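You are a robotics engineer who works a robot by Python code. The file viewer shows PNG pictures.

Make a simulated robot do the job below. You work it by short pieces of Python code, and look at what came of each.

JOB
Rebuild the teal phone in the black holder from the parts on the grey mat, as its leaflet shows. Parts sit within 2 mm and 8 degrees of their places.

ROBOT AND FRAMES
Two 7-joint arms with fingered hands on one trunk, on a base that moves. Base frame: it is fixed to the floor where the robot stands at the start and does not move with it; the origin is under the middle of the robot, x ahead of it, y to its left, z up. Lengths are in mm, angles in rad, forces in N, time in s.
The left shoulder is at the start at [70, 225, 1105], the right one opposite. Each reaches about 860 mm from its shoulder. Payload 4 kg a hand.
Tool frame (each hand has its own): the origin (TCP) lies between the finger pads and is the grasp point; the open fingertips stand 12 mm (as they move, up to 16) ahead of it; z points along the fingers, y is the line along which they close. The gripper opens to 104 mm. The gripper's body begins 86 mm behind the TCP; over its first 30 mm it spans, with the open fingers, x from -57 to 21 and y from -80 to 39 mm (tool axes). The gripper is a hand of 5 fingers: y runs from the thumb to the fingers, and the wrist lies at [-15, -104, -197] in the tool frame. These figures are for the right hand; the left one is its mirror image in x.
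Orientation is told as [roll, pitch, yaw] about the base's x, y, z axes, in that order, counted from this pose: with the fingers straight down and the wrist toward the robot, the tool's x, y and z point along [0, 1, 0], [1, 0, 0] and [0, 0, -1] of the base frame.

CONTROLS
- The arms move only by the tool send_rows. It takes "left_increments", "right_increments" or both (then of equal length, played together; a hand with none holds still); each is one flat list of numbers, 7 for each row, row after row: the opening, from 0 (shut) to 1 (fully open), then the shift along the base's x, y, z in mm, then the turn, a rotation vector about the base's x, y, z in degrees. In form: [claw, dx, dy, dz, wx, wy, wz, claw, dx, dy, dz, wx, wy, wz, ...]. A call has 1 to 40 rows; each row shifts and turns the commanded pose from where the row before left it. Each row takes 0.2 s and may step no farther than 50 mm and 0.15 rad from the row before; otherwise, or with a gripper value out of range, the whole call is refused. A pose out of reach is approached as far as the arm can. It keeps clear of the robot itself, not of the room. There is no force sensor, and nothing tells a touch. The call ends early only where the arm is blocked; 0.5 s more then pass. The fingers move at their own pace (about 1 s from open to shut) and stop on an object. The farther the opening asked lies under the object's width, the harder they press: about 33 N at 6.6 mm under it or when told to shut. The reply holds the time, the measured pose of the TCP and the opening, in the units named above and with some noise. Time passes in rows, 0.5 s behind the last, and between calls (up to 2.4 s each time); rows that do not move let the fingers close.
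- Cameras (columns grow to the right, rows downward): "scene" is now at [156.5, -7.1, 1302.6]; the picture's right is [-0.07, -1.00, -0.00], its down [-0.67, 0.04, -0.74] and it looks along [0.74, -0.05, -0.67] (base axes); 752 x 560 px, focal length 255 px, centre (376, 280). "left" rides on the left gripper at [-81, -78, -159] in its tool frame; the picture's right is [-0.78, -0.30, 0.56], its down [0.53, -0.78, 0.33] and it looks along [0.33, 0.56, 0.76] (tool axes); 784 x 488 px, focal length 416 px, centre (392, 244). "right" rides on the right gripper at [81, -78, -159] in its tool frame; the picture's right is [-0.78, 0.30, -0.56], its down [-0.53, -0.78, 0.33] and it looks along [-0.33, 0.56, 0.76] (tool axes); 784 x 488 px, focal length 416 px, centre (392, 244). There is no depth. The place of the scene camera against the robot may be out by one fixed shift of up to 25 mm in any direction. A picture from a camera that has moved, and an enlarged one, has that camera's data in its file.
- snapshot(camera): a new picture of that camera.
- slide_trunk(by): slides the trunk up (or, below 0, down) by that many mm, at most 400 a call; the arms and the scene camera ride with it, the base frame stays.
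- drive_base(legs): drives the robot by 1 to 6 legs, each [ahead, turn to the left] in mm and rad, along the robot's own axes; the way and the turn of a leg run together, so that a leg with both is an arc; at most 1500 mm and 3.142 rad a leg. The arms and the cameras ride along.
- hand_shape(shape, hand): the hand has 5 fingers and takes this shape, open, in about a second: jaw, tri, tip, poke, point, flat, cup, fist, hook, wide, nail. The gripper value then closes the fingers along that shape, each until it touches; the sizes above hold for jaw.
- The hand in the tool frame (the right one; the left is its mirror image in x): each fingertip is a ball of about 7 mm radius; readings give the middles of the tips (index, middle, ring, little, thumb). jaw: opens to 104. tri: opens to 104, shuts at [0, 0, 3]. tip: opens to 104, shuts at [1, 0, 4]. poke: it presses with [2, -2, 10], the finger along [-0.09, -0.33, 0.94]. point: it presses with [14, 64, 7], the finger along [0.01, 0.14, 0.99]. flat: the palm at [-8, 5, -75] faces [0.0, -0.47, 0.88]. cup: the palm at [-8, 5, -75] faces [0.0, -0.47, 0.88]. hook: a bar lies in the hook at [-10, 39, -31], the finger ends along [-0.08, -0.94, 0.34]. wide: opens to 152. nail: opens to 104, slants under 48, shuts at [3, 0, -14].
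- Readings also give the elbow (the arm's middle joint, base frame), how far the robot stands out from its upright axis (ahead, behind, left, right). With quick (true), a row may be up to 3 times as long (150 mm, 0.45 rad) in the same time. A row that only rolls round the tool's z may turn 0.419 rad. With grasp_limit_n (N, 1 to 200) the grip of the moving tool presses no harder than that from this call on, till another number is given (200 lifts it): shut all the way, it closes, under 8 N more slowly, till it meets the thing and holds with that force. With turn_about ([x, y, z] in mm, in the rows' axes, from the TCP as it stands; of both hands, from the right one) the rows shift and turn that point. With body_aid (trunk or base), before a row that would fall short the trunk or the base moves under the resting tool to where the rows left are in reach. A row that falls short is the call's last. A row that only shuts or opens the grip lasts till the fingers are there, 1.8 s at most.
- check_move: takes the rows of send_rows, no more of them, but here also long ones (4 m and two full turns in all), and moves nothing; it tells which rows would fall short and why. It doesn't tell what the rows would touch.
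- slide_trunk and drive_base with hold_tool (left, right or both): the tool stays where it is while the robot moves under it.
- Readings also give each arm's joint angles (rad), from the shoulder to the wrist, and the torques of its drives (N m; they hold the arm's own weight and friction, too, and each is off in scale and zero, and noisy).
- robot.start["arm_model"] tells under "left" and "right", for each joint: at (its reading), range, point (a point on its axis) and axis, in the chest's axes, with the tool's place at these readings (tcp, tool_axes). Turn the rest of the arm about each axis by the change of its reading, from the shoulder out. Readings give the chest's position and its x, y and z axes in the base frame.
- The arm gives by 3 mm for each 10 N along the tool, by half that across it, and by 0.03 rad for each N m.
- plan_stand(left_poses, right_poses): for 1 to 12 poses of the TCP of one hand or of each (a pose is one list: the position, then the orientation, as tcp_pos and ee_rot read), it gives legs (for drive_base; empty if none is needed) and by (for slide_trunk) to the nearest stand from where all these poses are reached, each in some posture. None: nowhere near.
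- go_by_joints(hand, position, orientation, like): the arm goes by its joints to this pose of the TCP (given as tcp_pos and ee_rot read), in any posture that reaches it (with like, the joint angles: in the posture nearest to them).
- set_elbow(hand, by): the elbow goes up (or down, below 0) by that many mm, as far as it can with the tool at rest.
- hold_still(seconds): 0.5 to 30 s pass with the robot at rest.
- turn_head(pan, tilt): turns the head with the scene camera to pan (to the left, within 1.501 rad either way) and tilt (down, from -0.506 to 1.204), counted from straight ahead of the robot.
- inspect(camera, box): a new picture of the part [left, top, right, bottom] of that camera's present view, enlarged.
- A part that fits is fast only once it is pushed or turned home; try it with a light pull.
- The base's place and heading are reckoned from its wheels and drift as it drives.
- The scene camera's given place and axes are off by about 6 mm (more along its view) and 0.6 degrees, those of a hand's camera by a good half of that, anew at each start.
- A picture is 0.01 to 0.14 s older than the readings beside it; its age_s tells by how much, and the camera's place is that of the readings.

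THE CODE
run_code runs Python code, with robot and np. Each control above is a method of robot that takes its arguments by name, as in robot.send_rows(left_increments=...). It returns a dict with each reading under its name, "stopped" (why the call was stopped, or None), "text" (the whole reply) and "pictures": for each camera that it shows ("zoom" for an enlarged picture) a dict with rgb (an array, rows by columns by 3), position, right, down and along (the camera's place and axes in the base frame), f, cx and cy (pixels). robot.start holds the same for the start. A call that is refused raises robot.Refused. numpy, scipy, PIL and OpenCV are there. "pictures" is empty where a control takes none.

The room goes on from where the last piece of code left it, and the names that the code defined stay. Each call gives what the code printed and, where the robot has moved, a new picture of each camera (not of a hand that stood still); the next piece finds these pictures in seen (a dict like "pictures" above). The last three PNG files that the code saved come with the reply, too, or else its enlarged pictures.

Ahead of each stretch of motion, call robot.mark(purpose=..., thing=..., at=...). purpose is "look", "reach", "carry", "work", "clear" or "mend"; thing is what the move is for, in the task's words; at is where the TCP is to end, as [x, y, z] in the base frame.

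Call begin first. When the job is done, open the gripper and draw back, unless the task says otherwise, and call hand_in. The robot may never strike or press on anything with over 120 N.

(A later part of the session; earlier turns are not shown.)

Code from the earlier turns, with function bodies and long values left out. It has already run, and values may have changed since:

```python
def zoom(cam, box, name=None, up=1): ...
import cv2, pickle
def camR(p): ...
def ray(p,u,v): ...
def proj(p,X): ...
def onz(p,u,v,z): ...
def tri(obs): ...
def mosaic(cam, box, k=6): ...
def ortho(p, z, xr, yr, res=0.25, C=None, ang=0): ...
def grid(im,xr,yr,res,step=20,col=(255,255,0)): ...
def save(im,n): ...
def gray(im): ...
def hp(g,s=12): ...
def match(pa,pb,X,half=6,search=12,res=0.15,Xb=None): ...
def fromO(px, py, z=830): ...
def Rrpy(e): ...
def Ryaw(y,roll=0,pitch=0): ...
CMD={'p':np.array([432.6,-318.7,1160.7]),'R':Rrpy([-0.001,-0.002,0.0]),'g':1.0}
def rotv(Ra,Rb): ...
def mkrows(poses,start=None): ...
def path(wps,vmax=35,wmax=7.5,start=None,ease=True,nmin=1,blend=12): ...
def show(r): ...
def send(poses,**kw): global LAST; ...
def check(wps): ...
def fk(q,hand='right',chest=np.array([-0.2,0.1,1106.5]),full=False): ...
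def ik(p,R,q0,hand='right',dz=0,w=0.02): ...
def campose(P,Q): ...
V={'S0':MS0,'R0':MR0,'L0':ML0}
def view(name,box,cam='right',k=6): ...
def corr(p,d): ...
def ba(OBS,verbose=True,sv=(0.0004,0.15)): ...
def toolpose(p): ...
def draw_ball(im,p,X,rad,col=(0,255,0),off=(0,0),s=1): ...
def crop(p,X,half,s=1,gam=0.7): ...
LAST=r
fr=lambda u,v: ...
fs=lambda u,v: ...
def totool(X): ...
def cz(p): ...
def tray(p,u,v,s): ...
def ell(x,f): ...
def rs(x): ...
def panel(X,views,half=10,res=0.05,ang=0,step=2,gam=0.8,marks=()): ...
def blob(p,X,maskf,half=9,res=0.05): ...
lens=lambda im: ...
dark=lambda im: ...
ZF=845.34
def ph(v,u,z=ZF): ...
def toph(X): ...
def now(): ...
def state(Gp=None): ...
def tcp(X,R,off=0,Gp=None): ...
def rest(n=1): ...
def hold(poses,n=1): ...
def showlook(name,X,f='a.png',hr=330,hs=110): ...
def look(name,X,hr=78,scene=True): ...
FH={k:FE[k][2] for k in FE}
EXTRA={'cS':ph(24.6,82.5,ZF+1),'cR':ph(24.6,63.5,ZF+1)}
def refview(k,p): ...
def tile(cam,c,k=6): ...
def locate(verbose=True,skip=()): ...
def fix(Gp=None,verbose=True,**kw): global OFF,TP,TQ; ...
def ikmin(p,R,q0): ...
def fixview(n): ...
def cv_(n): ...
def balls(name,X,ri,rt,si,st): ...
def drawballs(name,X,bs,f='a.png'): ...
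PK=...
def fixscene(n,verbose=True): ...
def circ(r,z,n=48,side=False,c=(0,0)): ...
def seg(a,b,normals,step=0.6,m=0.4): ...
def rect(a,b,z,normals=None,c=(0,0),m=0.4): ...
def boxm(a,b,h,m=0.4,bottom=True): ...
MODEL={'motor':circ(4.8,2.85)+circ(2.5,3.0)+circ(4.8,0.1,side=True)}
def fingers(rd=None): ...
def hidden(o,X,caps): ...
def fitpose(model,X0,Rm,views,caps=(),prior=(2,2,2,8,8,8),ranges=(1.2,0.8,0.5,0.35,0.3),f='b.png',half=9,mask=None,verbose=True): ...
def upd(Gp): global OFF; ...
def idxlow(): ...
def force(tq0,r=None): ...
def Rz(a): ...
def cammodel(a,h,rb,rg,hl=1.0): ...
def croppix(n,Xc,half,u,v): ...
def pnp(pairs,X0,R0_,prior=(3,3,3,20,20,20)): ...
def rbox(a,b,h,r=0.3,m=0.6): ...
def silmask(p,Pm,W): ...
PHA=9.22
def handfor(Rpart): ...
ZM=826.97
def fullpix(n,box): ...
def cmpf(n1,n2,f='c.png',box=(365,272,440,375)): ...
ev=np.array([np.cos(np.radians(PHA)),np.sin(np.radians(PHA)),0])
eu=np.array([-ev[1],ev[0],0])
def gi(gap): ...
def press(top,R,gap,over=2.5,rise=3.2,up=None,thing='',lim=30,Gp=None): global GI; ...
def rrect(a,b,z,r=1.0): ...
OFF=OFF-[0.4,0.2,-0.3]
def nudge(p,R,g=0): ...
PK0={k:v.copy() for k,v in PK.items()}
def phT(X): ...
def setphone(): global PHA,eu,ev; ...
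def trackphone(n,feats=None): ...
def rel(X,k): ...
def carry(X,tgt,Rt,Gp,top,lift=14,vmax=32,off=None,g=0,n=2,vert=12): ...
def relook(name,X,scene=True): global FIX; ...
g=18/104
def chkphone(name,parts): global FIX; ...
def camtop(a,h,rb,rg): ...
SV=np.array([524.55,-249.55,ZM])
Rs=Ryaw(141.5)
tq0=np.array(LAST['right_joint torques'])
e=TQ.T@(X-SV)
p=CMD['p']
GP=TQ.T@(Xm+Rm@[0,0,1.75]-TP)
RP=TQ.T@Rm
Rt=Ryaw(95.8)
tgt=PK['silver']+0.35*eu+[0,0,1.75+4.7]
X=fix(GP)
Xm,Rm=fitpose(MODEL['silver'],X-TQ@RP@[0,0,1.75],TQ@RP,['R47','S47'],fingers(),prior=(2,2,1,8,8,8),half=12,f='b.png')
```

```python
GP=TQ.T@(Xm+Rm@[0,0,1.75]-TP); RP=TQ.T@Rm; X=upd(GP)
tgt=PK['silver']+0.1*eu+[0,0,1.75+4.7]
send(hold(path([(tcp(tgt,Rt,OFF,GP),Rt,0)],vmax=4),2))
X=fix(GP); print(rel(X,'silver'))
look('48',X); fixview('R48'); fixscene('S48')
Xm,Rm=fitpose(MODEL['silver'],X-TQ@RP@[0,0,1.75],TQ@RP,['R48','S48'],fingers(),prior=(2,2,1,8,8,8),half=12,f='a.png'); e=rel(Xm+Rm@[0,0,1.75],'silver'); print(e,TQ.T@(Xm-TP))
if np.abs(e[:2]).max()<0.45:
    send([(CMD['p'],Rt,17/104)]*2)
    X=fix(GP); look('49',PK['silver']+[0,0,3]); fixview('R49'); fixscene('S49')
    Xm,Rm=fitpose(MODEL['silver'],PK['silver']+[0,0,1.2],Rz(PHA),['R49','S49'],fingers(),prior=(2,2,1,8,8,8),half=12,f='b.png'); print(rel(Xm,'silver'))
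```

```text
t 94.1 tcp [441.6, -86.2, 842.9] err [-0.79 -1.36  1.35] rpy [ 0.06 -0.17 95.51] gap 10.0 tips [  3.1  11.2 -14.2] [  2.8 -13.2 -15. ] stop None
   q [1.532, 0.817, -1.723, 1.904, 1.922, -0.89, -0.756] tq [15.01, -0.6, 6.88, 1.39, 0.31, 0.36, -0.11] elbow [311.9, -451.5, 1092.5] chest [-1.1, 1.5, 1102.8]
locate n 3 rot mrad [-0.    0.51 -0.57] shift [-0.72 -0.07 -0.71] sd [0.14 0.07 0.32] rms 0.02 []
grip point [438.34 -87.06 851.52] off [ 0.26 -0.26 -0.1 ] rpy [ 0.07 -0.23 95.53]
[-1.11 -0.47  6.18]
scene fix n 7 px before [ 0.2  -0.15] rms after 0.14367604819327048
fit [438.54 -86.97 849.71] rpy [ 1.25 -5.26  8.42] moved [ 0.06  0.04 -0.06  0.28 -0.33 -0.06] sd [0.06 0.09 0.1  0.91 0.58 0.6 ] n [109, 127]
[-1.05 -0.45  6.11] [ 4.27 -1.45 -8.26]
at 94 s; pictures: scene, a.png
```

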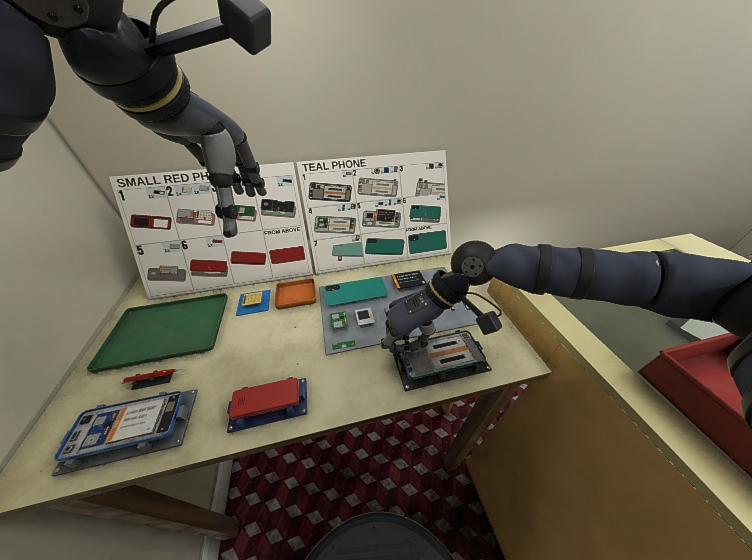

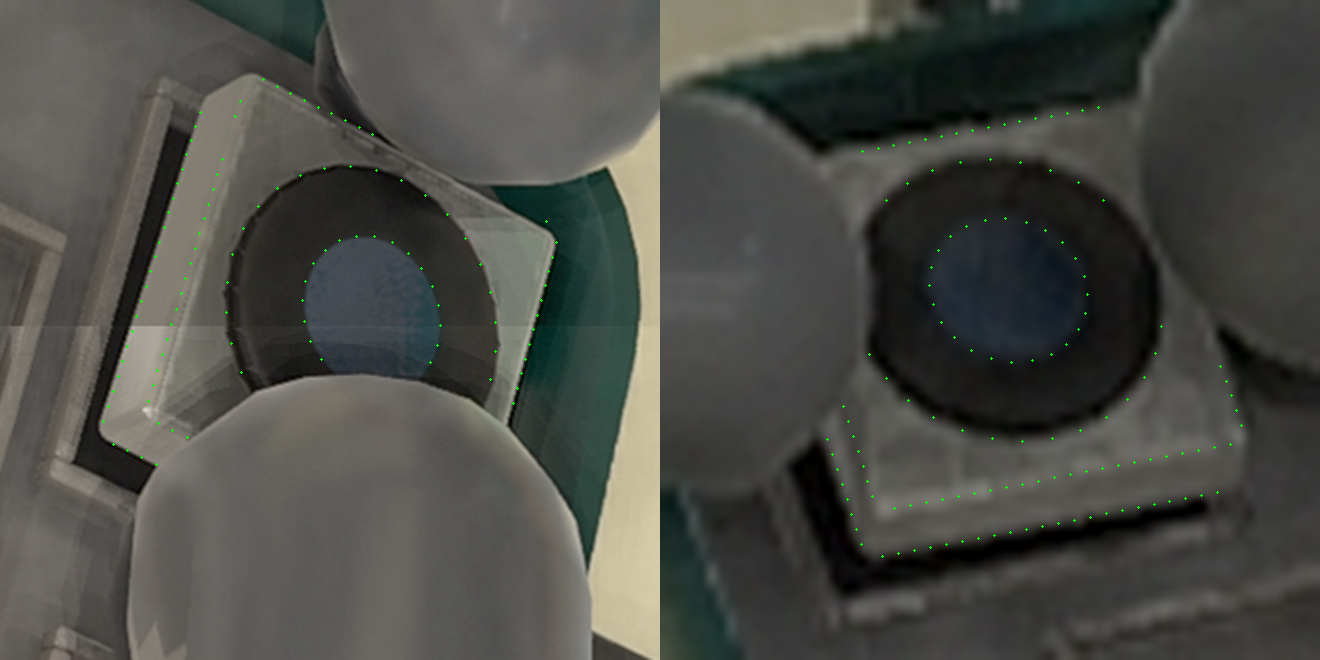

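```python
GP=TQ.T@(Xm+Rm@[0,0,1.75]-TP); RP=TQ.T@Rm; X=upd(GP)
tgt=PK['silver']+0.1*eu+0.05*ev+[0,0,1.75+4.5]
send(hold(path([(tcp(tgt,Rt,OFF,GP),Rt,0)],vmax=4),2))
X=fix(GP); print(rel(X,'silver'))
look('48',X); fixview('R48'); fixscene('S48')
Xm,Rm=fitpose(MODEL['silver'],X-TQ@RP@[0,0,1.75],TQ@RP,['R48','S48'],fingers(),prior=(2,2,1,8,8,8),half=12,f='a.png'); e=rel(Xm+Rm@[0,0,1.75],'silver'); print(e,TQ.T@(Xm-TP))
if np.abs(e[:2]).max()<0.48:
    send([(CMD['p'],Rt,17/104)]*2)
    X=fix(GP); look('49',PK['silver']+[0,0,3]); fixview('R49'); fixscene('S49')
    Xm,Rm=fitpose(MODEL['silver'],PK['silver']+[0,0,1.2],Rz(PHA),['R49','S49'],fingers(),prior=(2,2,1,8,8,8),half=12,f='b.png'); print(rel(Xm,'silver'))
```

```text
t 94.8 tcp [443.2, -84.7, 841.8] err [-0.18 -0.58  0.11] rpy [ 0.06 -0.17 95.51] gap 10.0 tips [  3.1  11.2 -14.2] [  2.8 -13.2 -15. ] stop None
   q [1.531, 0.813, -1.721, 1.899, 1.922, -0.892, -0.757] tq [14.77, -0.17, 6.62, 1.56, 0.25, 0.4, -0.11] elbow [310.9, -451.0, 1089.5] chest [-1.1, 1.5, 1102.8]
locate n 3 rot mrad [-0.06  0.02 -0.75] shift [-0.75 -0.12  0.3 ] sd [0.13 0.06 0.3 ] rms 0.02 []
grip point [439.74 -85.93 851.23] off [ 0.62  0.11 -0.46] rpy [ 0.07 -0.24 95.54]
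[0.47 0.41 5.89]
scene fix n 8 px before [ 0.21 -0.12] rms after 0.13119256103074833
fit [439.85 -85.91 849.58] rpy [ 1.16 -5.28  8.6 ] moved [-0.05 -0.04  0.09 -0.09 -0.05  0.17] sd [0.05 0.09 0.09 0.89 0.57 0.6 ] n [109, 128]
[0.41 0.38 5.98] [ 4.33 -1.48 -8.35]
t 95.9 tcp [443.2, -84.8, 841.9] err [-0.18 -0.68  0.21] rpy [ 0.06 -0.17 95.51] gap 16.8 tips [  2.8  16.7 -13. ] [  3.2 -16.  -14.8] stop None
   q [1.531, 0.813, -1.721, 1.899, 1.923, -0.892, -0.757] tq [14.76, -0.16, 6.68, 1.42, 0.23, 0.38, -0.12] elbow [310.9, -451.0, 1089.5] chest [-1.1, 1.5, 1102.8]
locate n 3 rot mrad [-0.04 -0.02 -0.87] shift [-0.8  -0.11  0.29] sd [0.13 0.06 0.3 ] rms 0.02 []
grip point [439.71 -86.   851.34] off [ 0.59  0.04 -0.36] rpy [ 0.06 -0.25 95.53]
scene fix n 8 px before [ 0.21 -0.12] rms after 0.13211276778254746
fit [439.36 -86.79 846.54] rpy [-0.28 -1.03 12.46] moved [ 0.01 -0.38  0.   -0.08 -1.07  2.78] sd [0.04 0.04 0.06 0.51 0.47 0.31] n [136, 188]
[-0.05 -0.38  1.2 ]
at 96 s; pictures: scene, right, a.png, b.png
```

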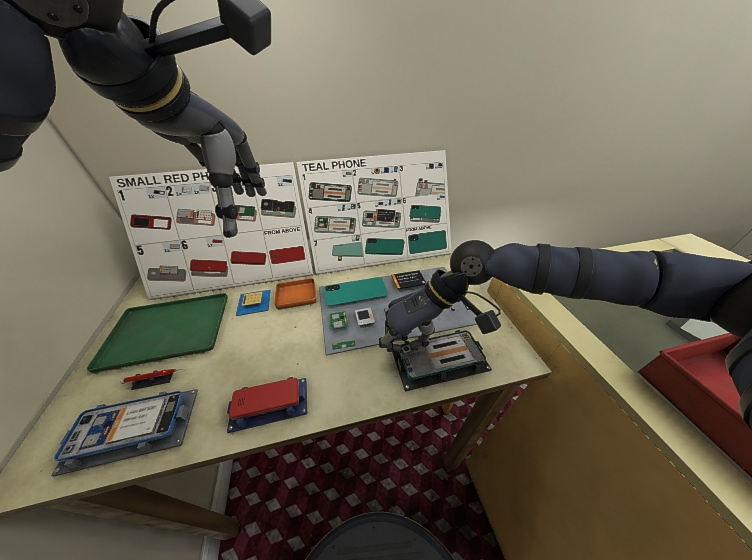

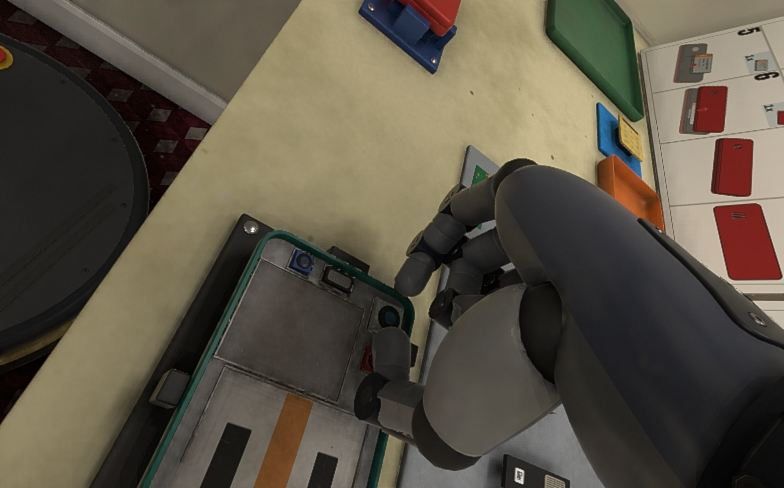

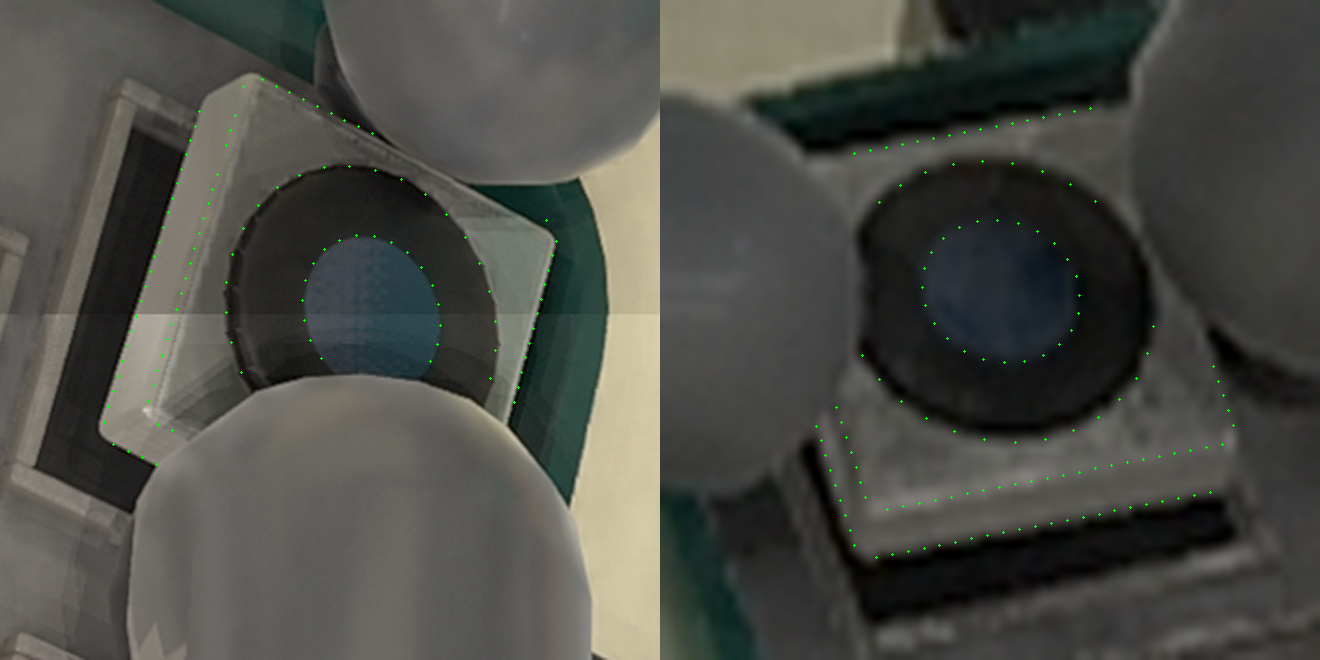

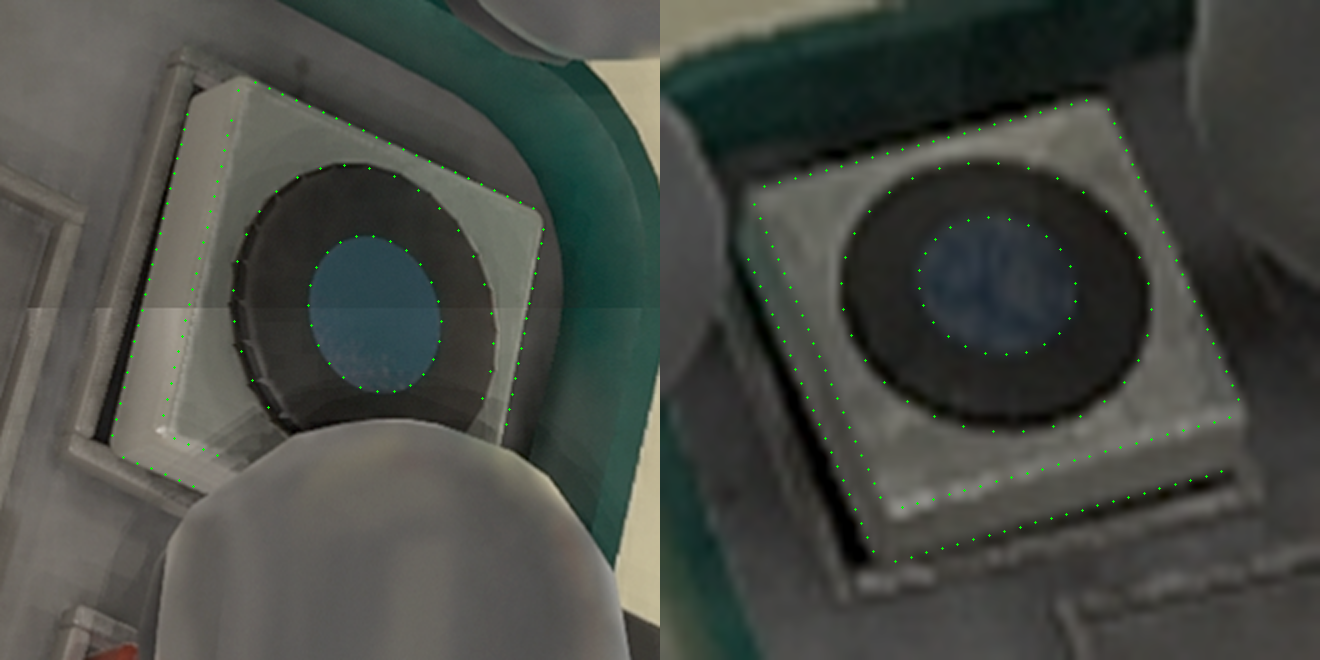

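```python
top=np.r_[(Xm-0.5*eu)[:2],ZF+4.5]
X=press(top,Ryaw(96),19,over=2.5,thing='silver camera')
look('50',top); fixview('R50'); fixscene('S50'); showlook('50',top)
```

```text
t 97.7 tcp [443.8, -103.3, 840.1] err [-0.68 -0.98  1.48] rpy [ 0.06 -0.34 95.91] gap 19.1 tips [  2.9  16.9 -13.8] [  2.7 -17.7 -13.1] stop None
   q [1.515, 0.857, -1.705, 1.895, 1.944, -0.918, -0.817] tq [13.36, 0.35, 5.23, 0.99, -0.12, -0.02, -0.18] elbow [300.3, -459.8, 1088.7] chest [-1.5, 1.7, 1102.9]
locate n 2 rot mrad [-0.03 -0.01 -0.43] shift [-0.2   0.79  0.22] sd [0.14 0.1  0.33] rms 0.0 []
grip point [438.89 -86.44 849.32] off [0.11 0.9  1.7 ] rpy [ 0.1  -0.45 95.98]
tip vs top [-0.56  0.85 -0.52] force [0.01 1.11 3.52]
scene fix n 6 px before [ 0.31 -0.17] rms after 0.15667788980760475
at 98 s; pictures: scene, right, a.png
```

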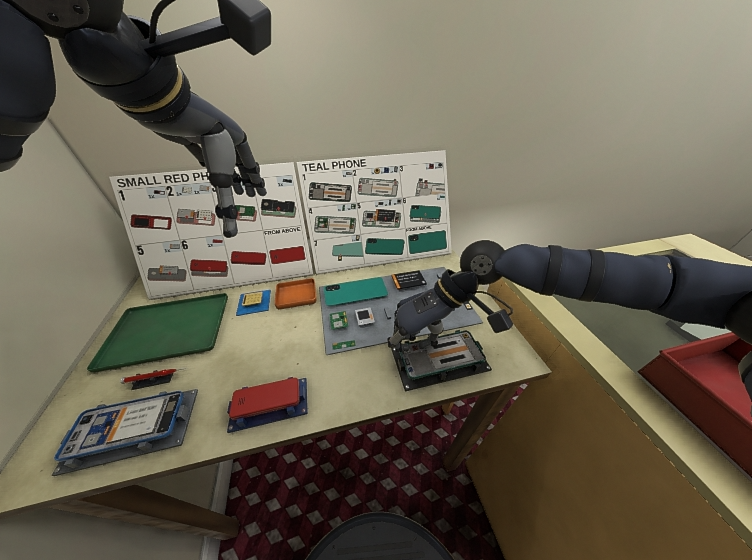

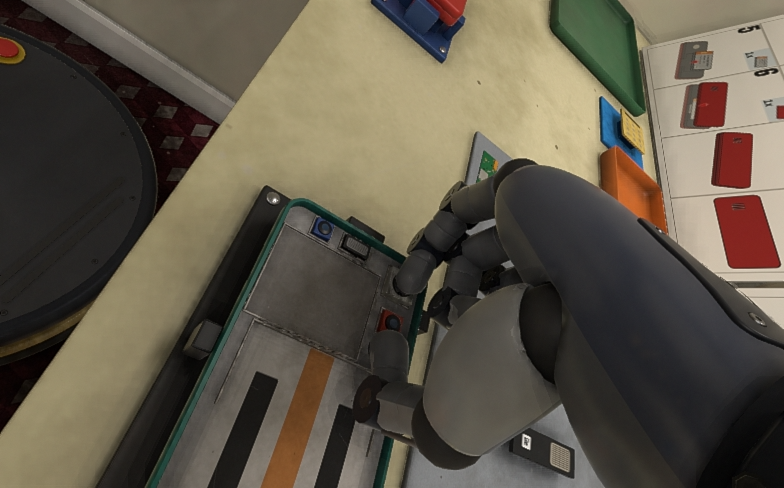

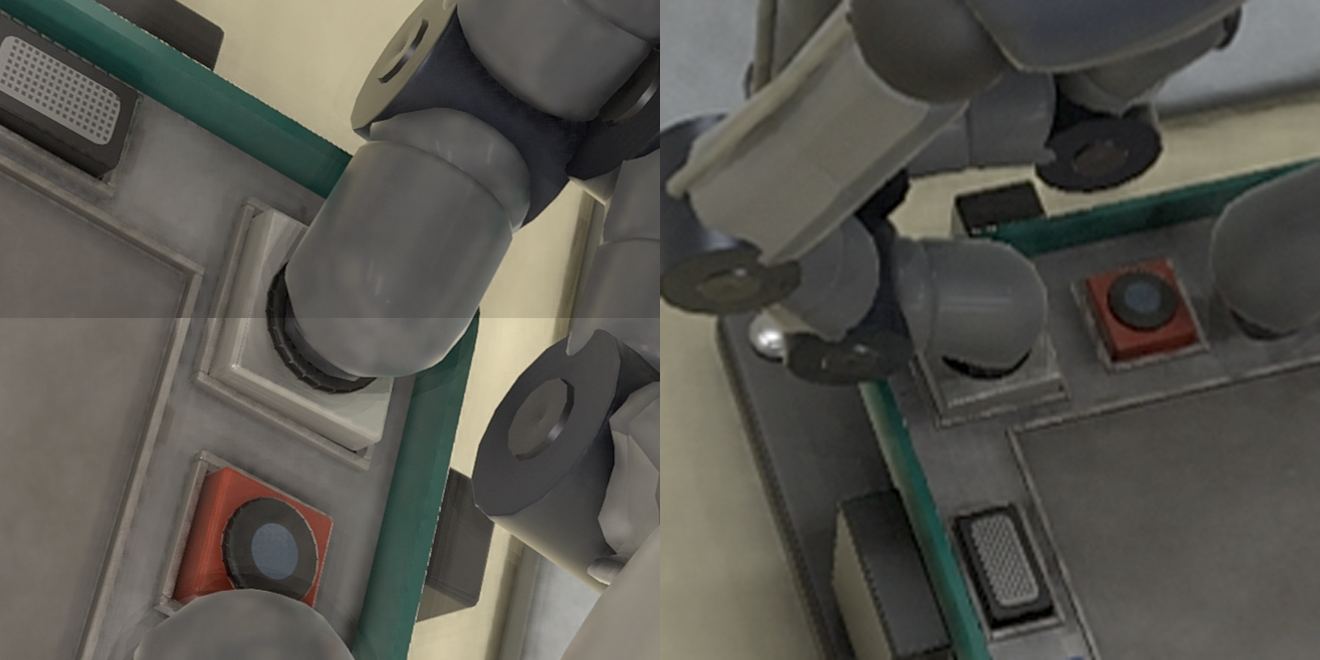

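```python
SB=np.array([472.6,41.4,828.15])
save(np.vstack([panel(SB,[n],(18,30),0.05,5.3,marks=[(7.3,24.25)]) for n in('L0','R1')]),'a.png')
MB=np.array([535.8,54.3,836.2])
save(np.hstack([panel(MB,[n],(28,24),0.07,9.2,marks=[(23.4,18.8)]) for n in('L0','R1')]),'b.png')
save(np.hstack([panel(PK0['sub']+[0,0,1.15],[n],(29,13),0.07,9.22,marks=[(25.2,8.15)]) for n in('R0','R1')]+[panel(PK0['mb']+[0,0,1.15],[n],(29,23),0.07,9.22,marks=[(24.25,19.6)]) for n in('R1',)]),'c.png')
```

```text
at 98 s; pictures: a.png, b.png, c.png
```

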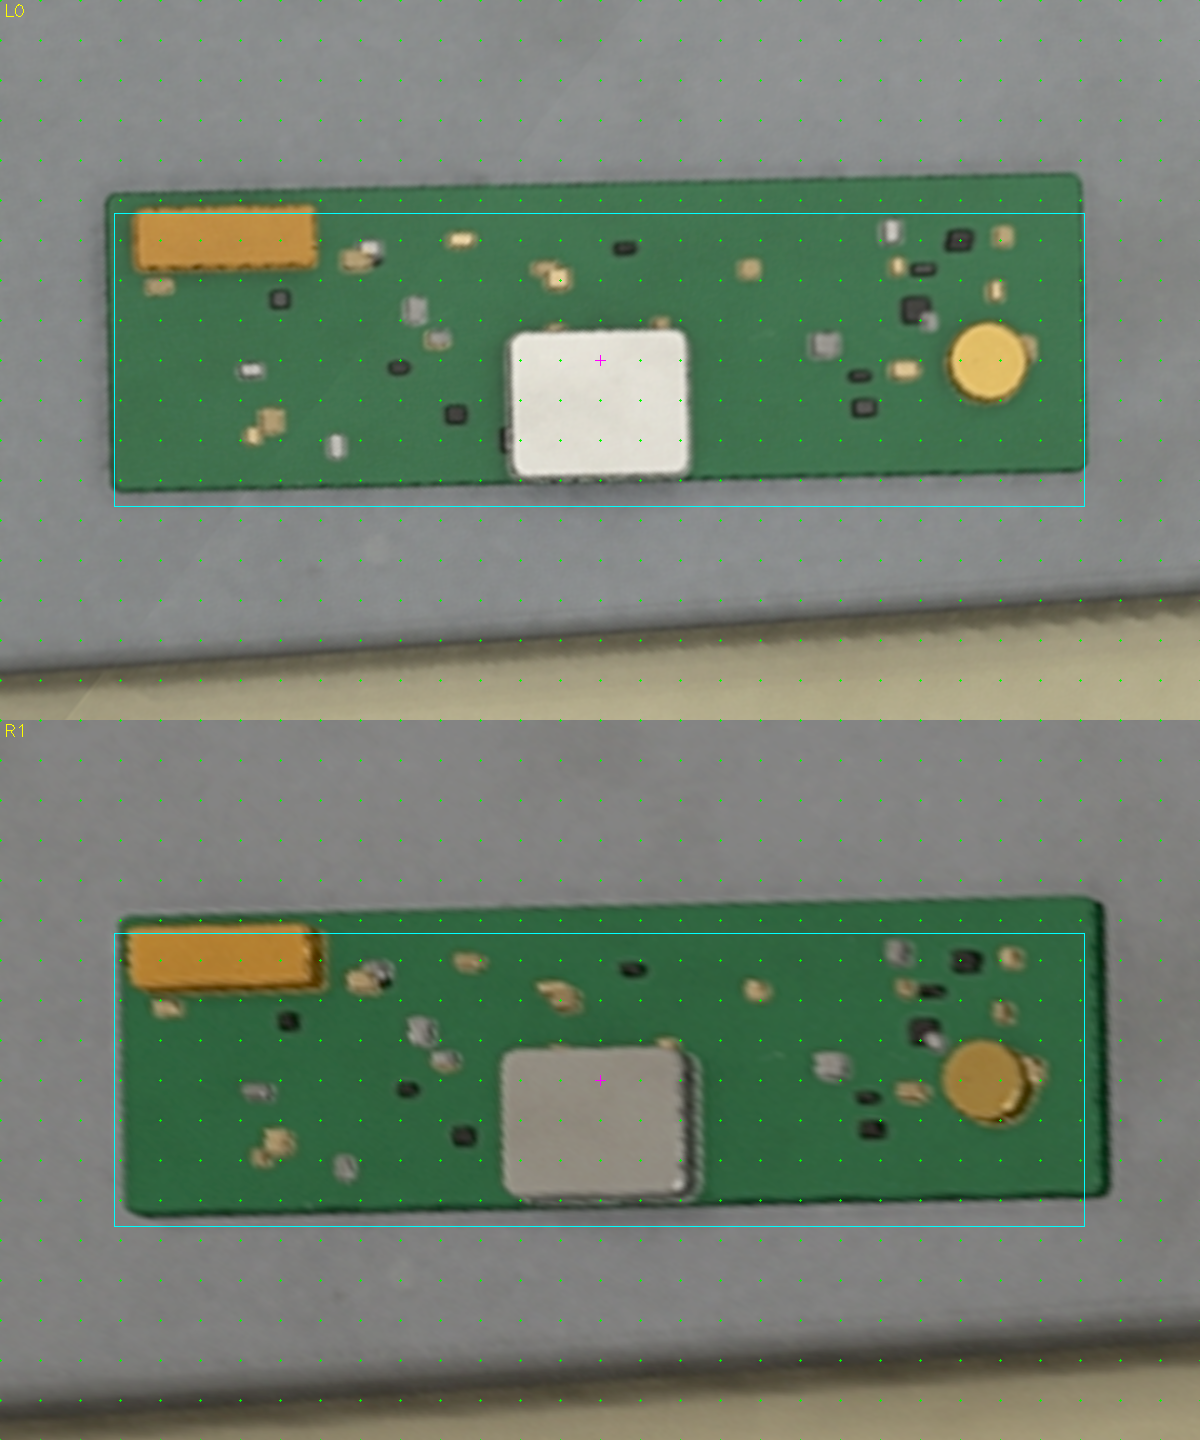

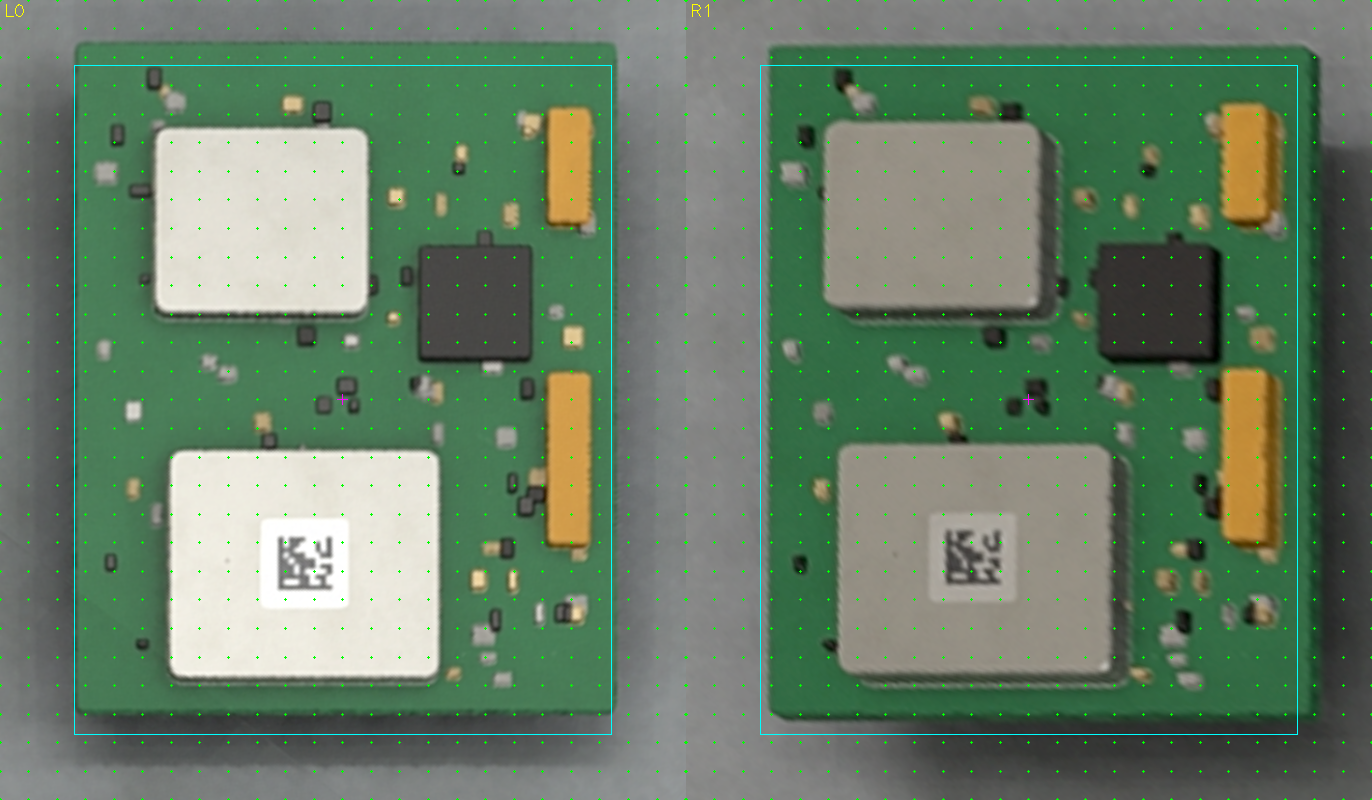

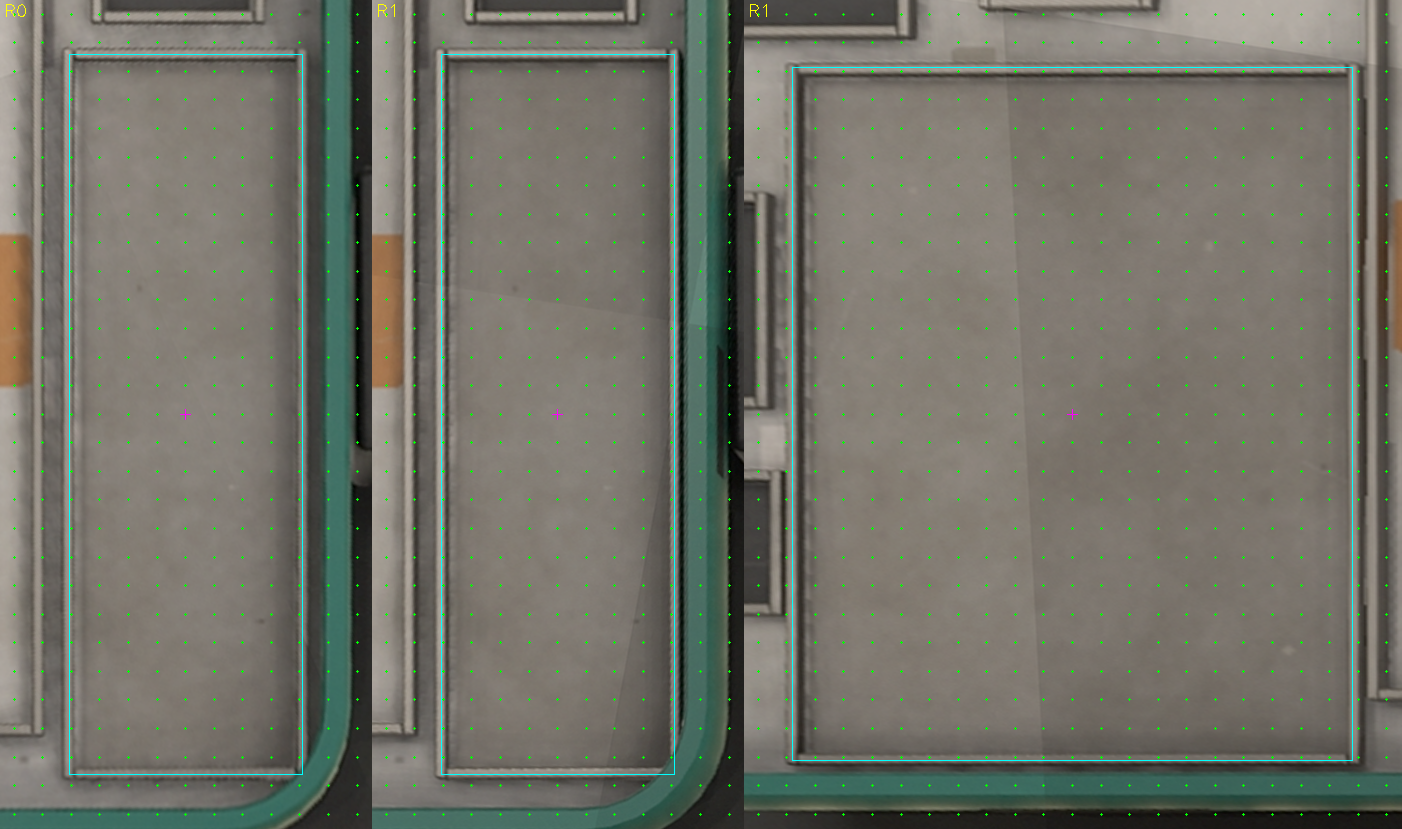

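```python
import inspect
print(SB,MB,FH,EXTRA)
p=robot.snapshot(camera='scene')['pictures']['scene']; save(cv2.resize(p['rgb'],None,fx=2,fy=2),'a.png')
save(cv_('S0')['rgb'][::2,::2].copy(),'b.png'); print({n:V[n]['rgb'].shape for n in ['S0','R0','L0','R1','R2']})
```

```text
[472.6   41.4  828.15] [535.8  54.3 836.2] {'spot1': 5, 'spot2': 5, 'spot3': 4, 'spot4': 4, 'spot5': 4, 'spot6': 4, 'spot7': 4, 'spot8': 5, 'spot9': 5, 'spot10': 5, 'spot11': 5, 'sim': 7, 'subU': 5, 'subL': 5, 'subR': 5, 'mbQR': 6, 'shQR': 4, 'shO': 9, 'spQR': 4, 'spG': 8, 'batQR': 4, 'batC': 7, 'batT': 8, 'covL': 7, 'covR': 6, 'silver': 4, 'red': 4, 'blue': 3, 'gold': 4, 'ear': 5, 'phQR': 4, 'phA': 6, 'phB': 5, 'phC': 6, 'phD': 6, 'phM': 7, 'phO1': 7, 'phO2': 7, 'phP1': 9, 'phP2': 8, 'phP3': 8, 'phP4': 6} {'cS': array([440.17, -86.76, 846.34]), 'cR': array([ 443.32, -105.5 ,  846.34])}
{'S0': (1530, 1620, 3), 'R0': (2760, 2100, 3), 'L0': (2400, 2124, 3), 'R1': (2520, 2400, 3), 'R2': (2460, 2520, 3)}
at 98 s; pictures: a.png, b.png
```

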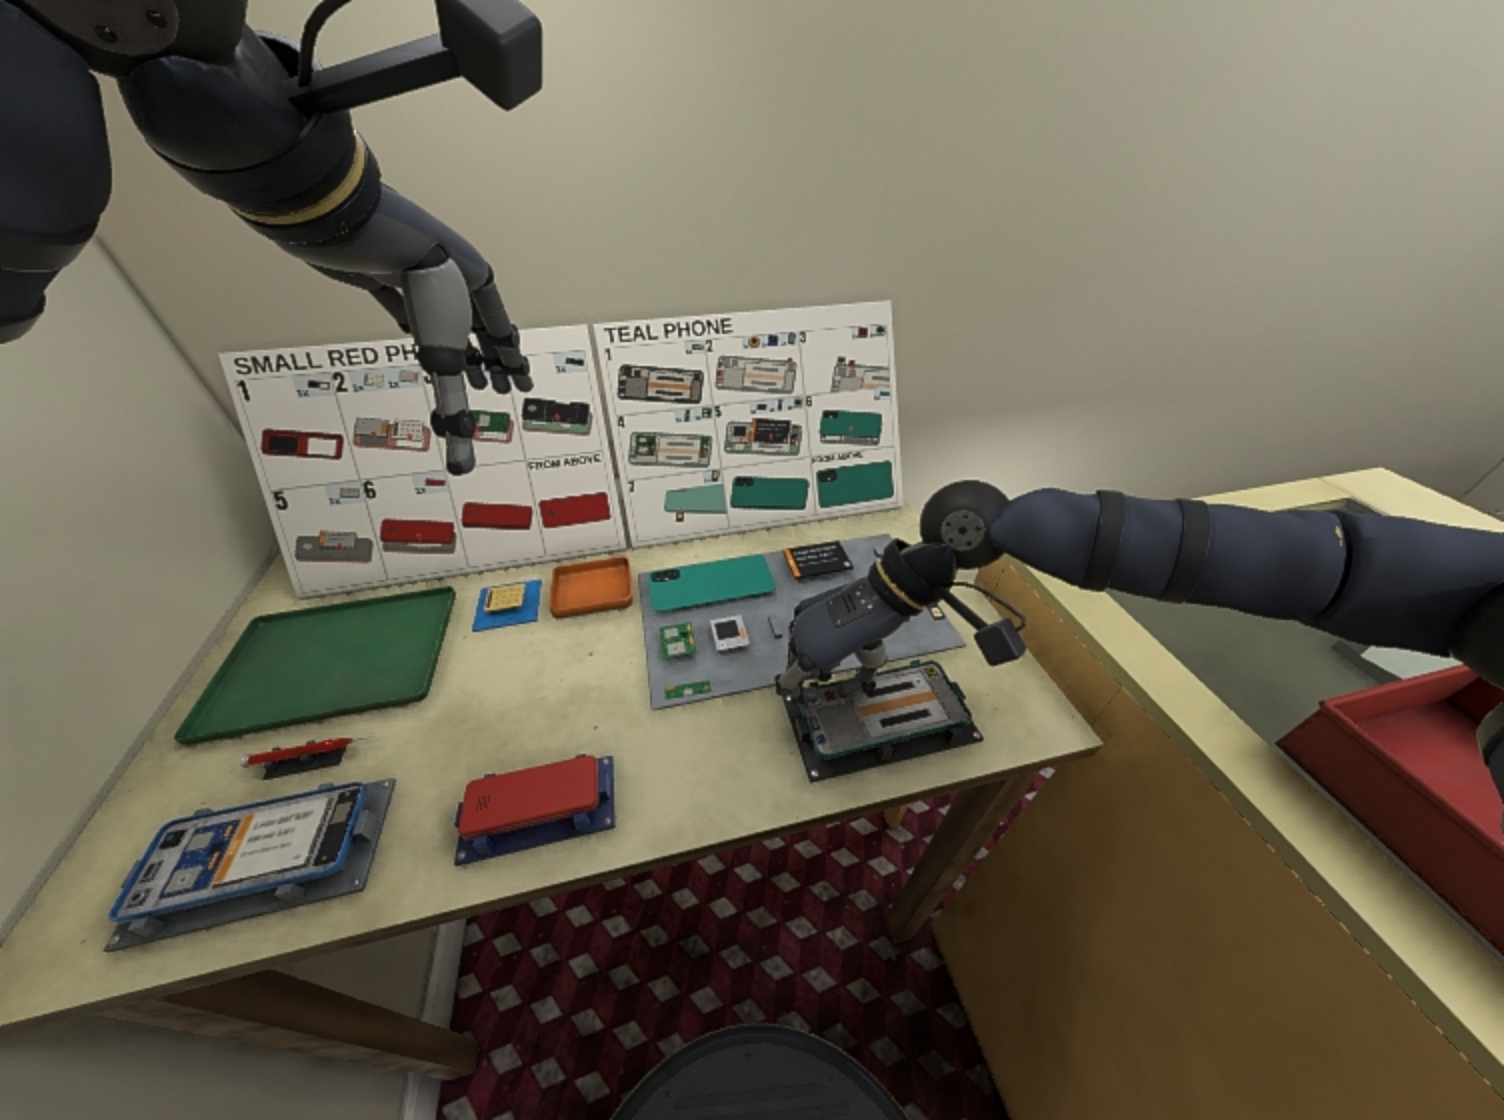

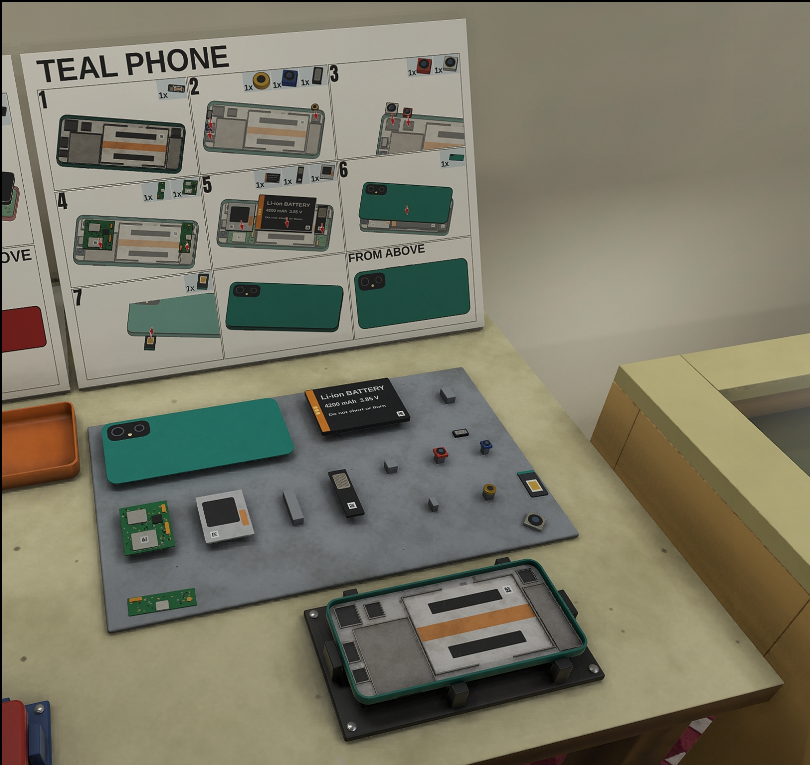

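```python
im=V['S0']['rgb'][280:760,100:960]; save(cv2.resize((255*(im/255.)**0.8).astype(np.uint8),None,fx=2,fy=2,interpolation=cv2.INTER_CUBIC),'a.png')
save(np.vstack([panel(np.array([474.0,41.7,827.9]),[n],half=(14,30),res=0.06,ang=6.5,step=2,marks=[(7.4,24.3)]) for n in ['S0','L0','R1']]),'b.png')
for n in V:
    if n[0] in 'RL':
        p=cv_(n); c=proj(p,np.array([474,41.7,828]))[0]
        if 0<c[0]<p['rgb'].shape[1] and 0<c[1]<p['rgb'].shape[0]: print(n,c,np.linalg.norm(p['position']-np.array([474,41.7,828])))
```

```text
L0 [1410.88 2049.11] 482.96453149162477
R1 [989.85 294.43] 496.2343943657174
R2 [1912.12  292.05] 450.29214387595454
at 98 s; pictures: a.png, b.png
```

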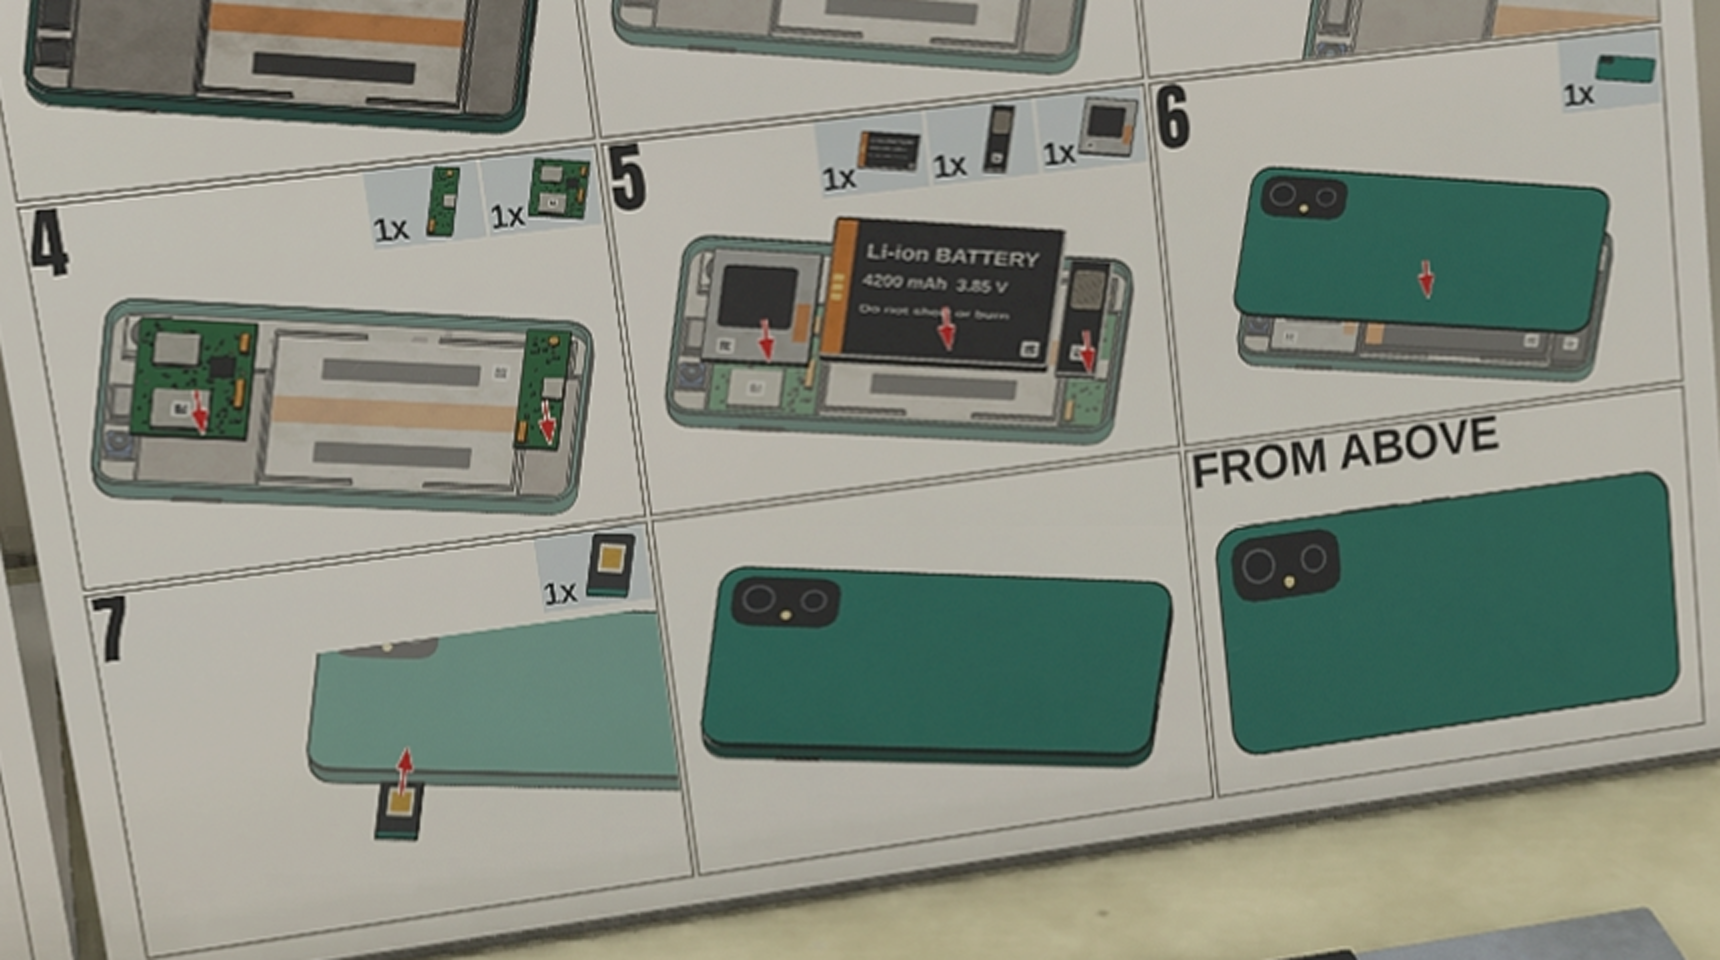

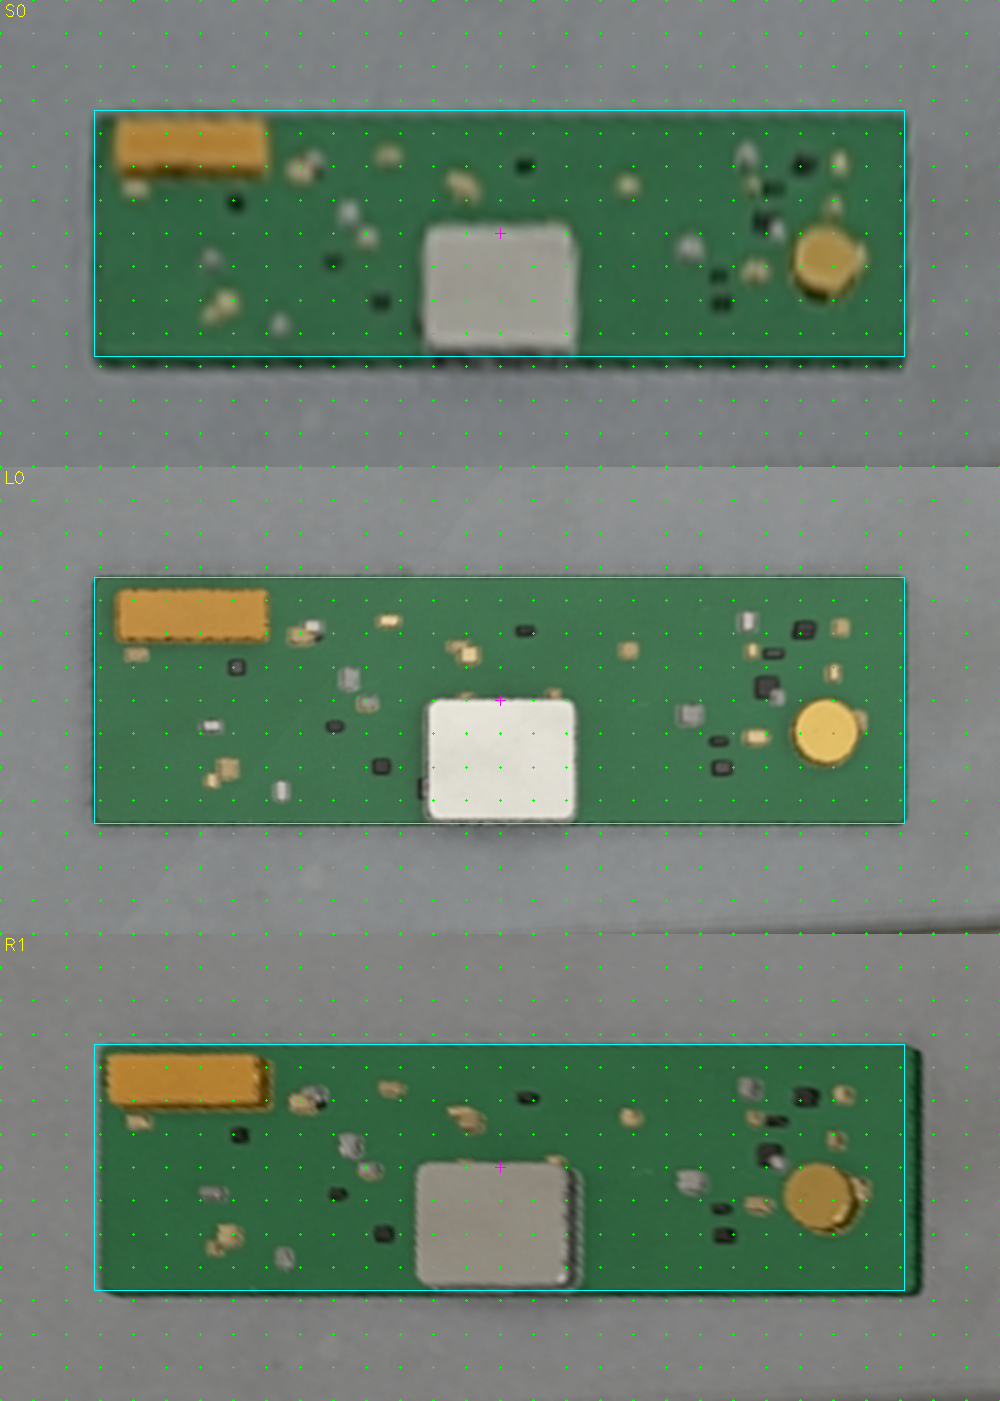

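```python
R=CMD['R']; p=CMD['p']
robot.mark(purpose="clear", thing="silver camera", at=[float(x) for x in p+[0,3,26]])
send(path([(p+[0,0,12],R,CMD['g']),(p+[0,3,26],R,CMD['g'])],vmax=12,blend=4))
chkphone('51',[('silver',camtop(13.6,3.5,5.5,2.8),12)])
save(np.hstack([crop(cv_('S51'),PK['silver'],130,3.5)[0]]),'a.png')
```

```text
t 98.8 tcp [443.2, -100.6, 863.5] err [-1.28 -1.28 -1.12] rpy [ 0.17 -0.23 95.91] gap 19.3 tips [  2.9  16.9 -13.8] [  2.7 -17.7 -13.1] stop None
   q [1.55, 0.859, -1.677, 1.911, 1.962, -0.956, -0.782] tq [14.44, -0.91, 6.7, 0.99, 0.37, 0.28, -0.14] elbow [303.0, -460.6, 1095.3] chest [-1.1, 1.4, 1102.8]
scene fix n 7 px before [-0.01 -0.14] rms after 0.18984469887908406
phone shift [-0.06  0.28] turn 0.47 n 5 rms 0.021
silver [0.01 0.04 0.22] 2.4024262946580723
at 99 s; pictures: scene, right, a.png
```

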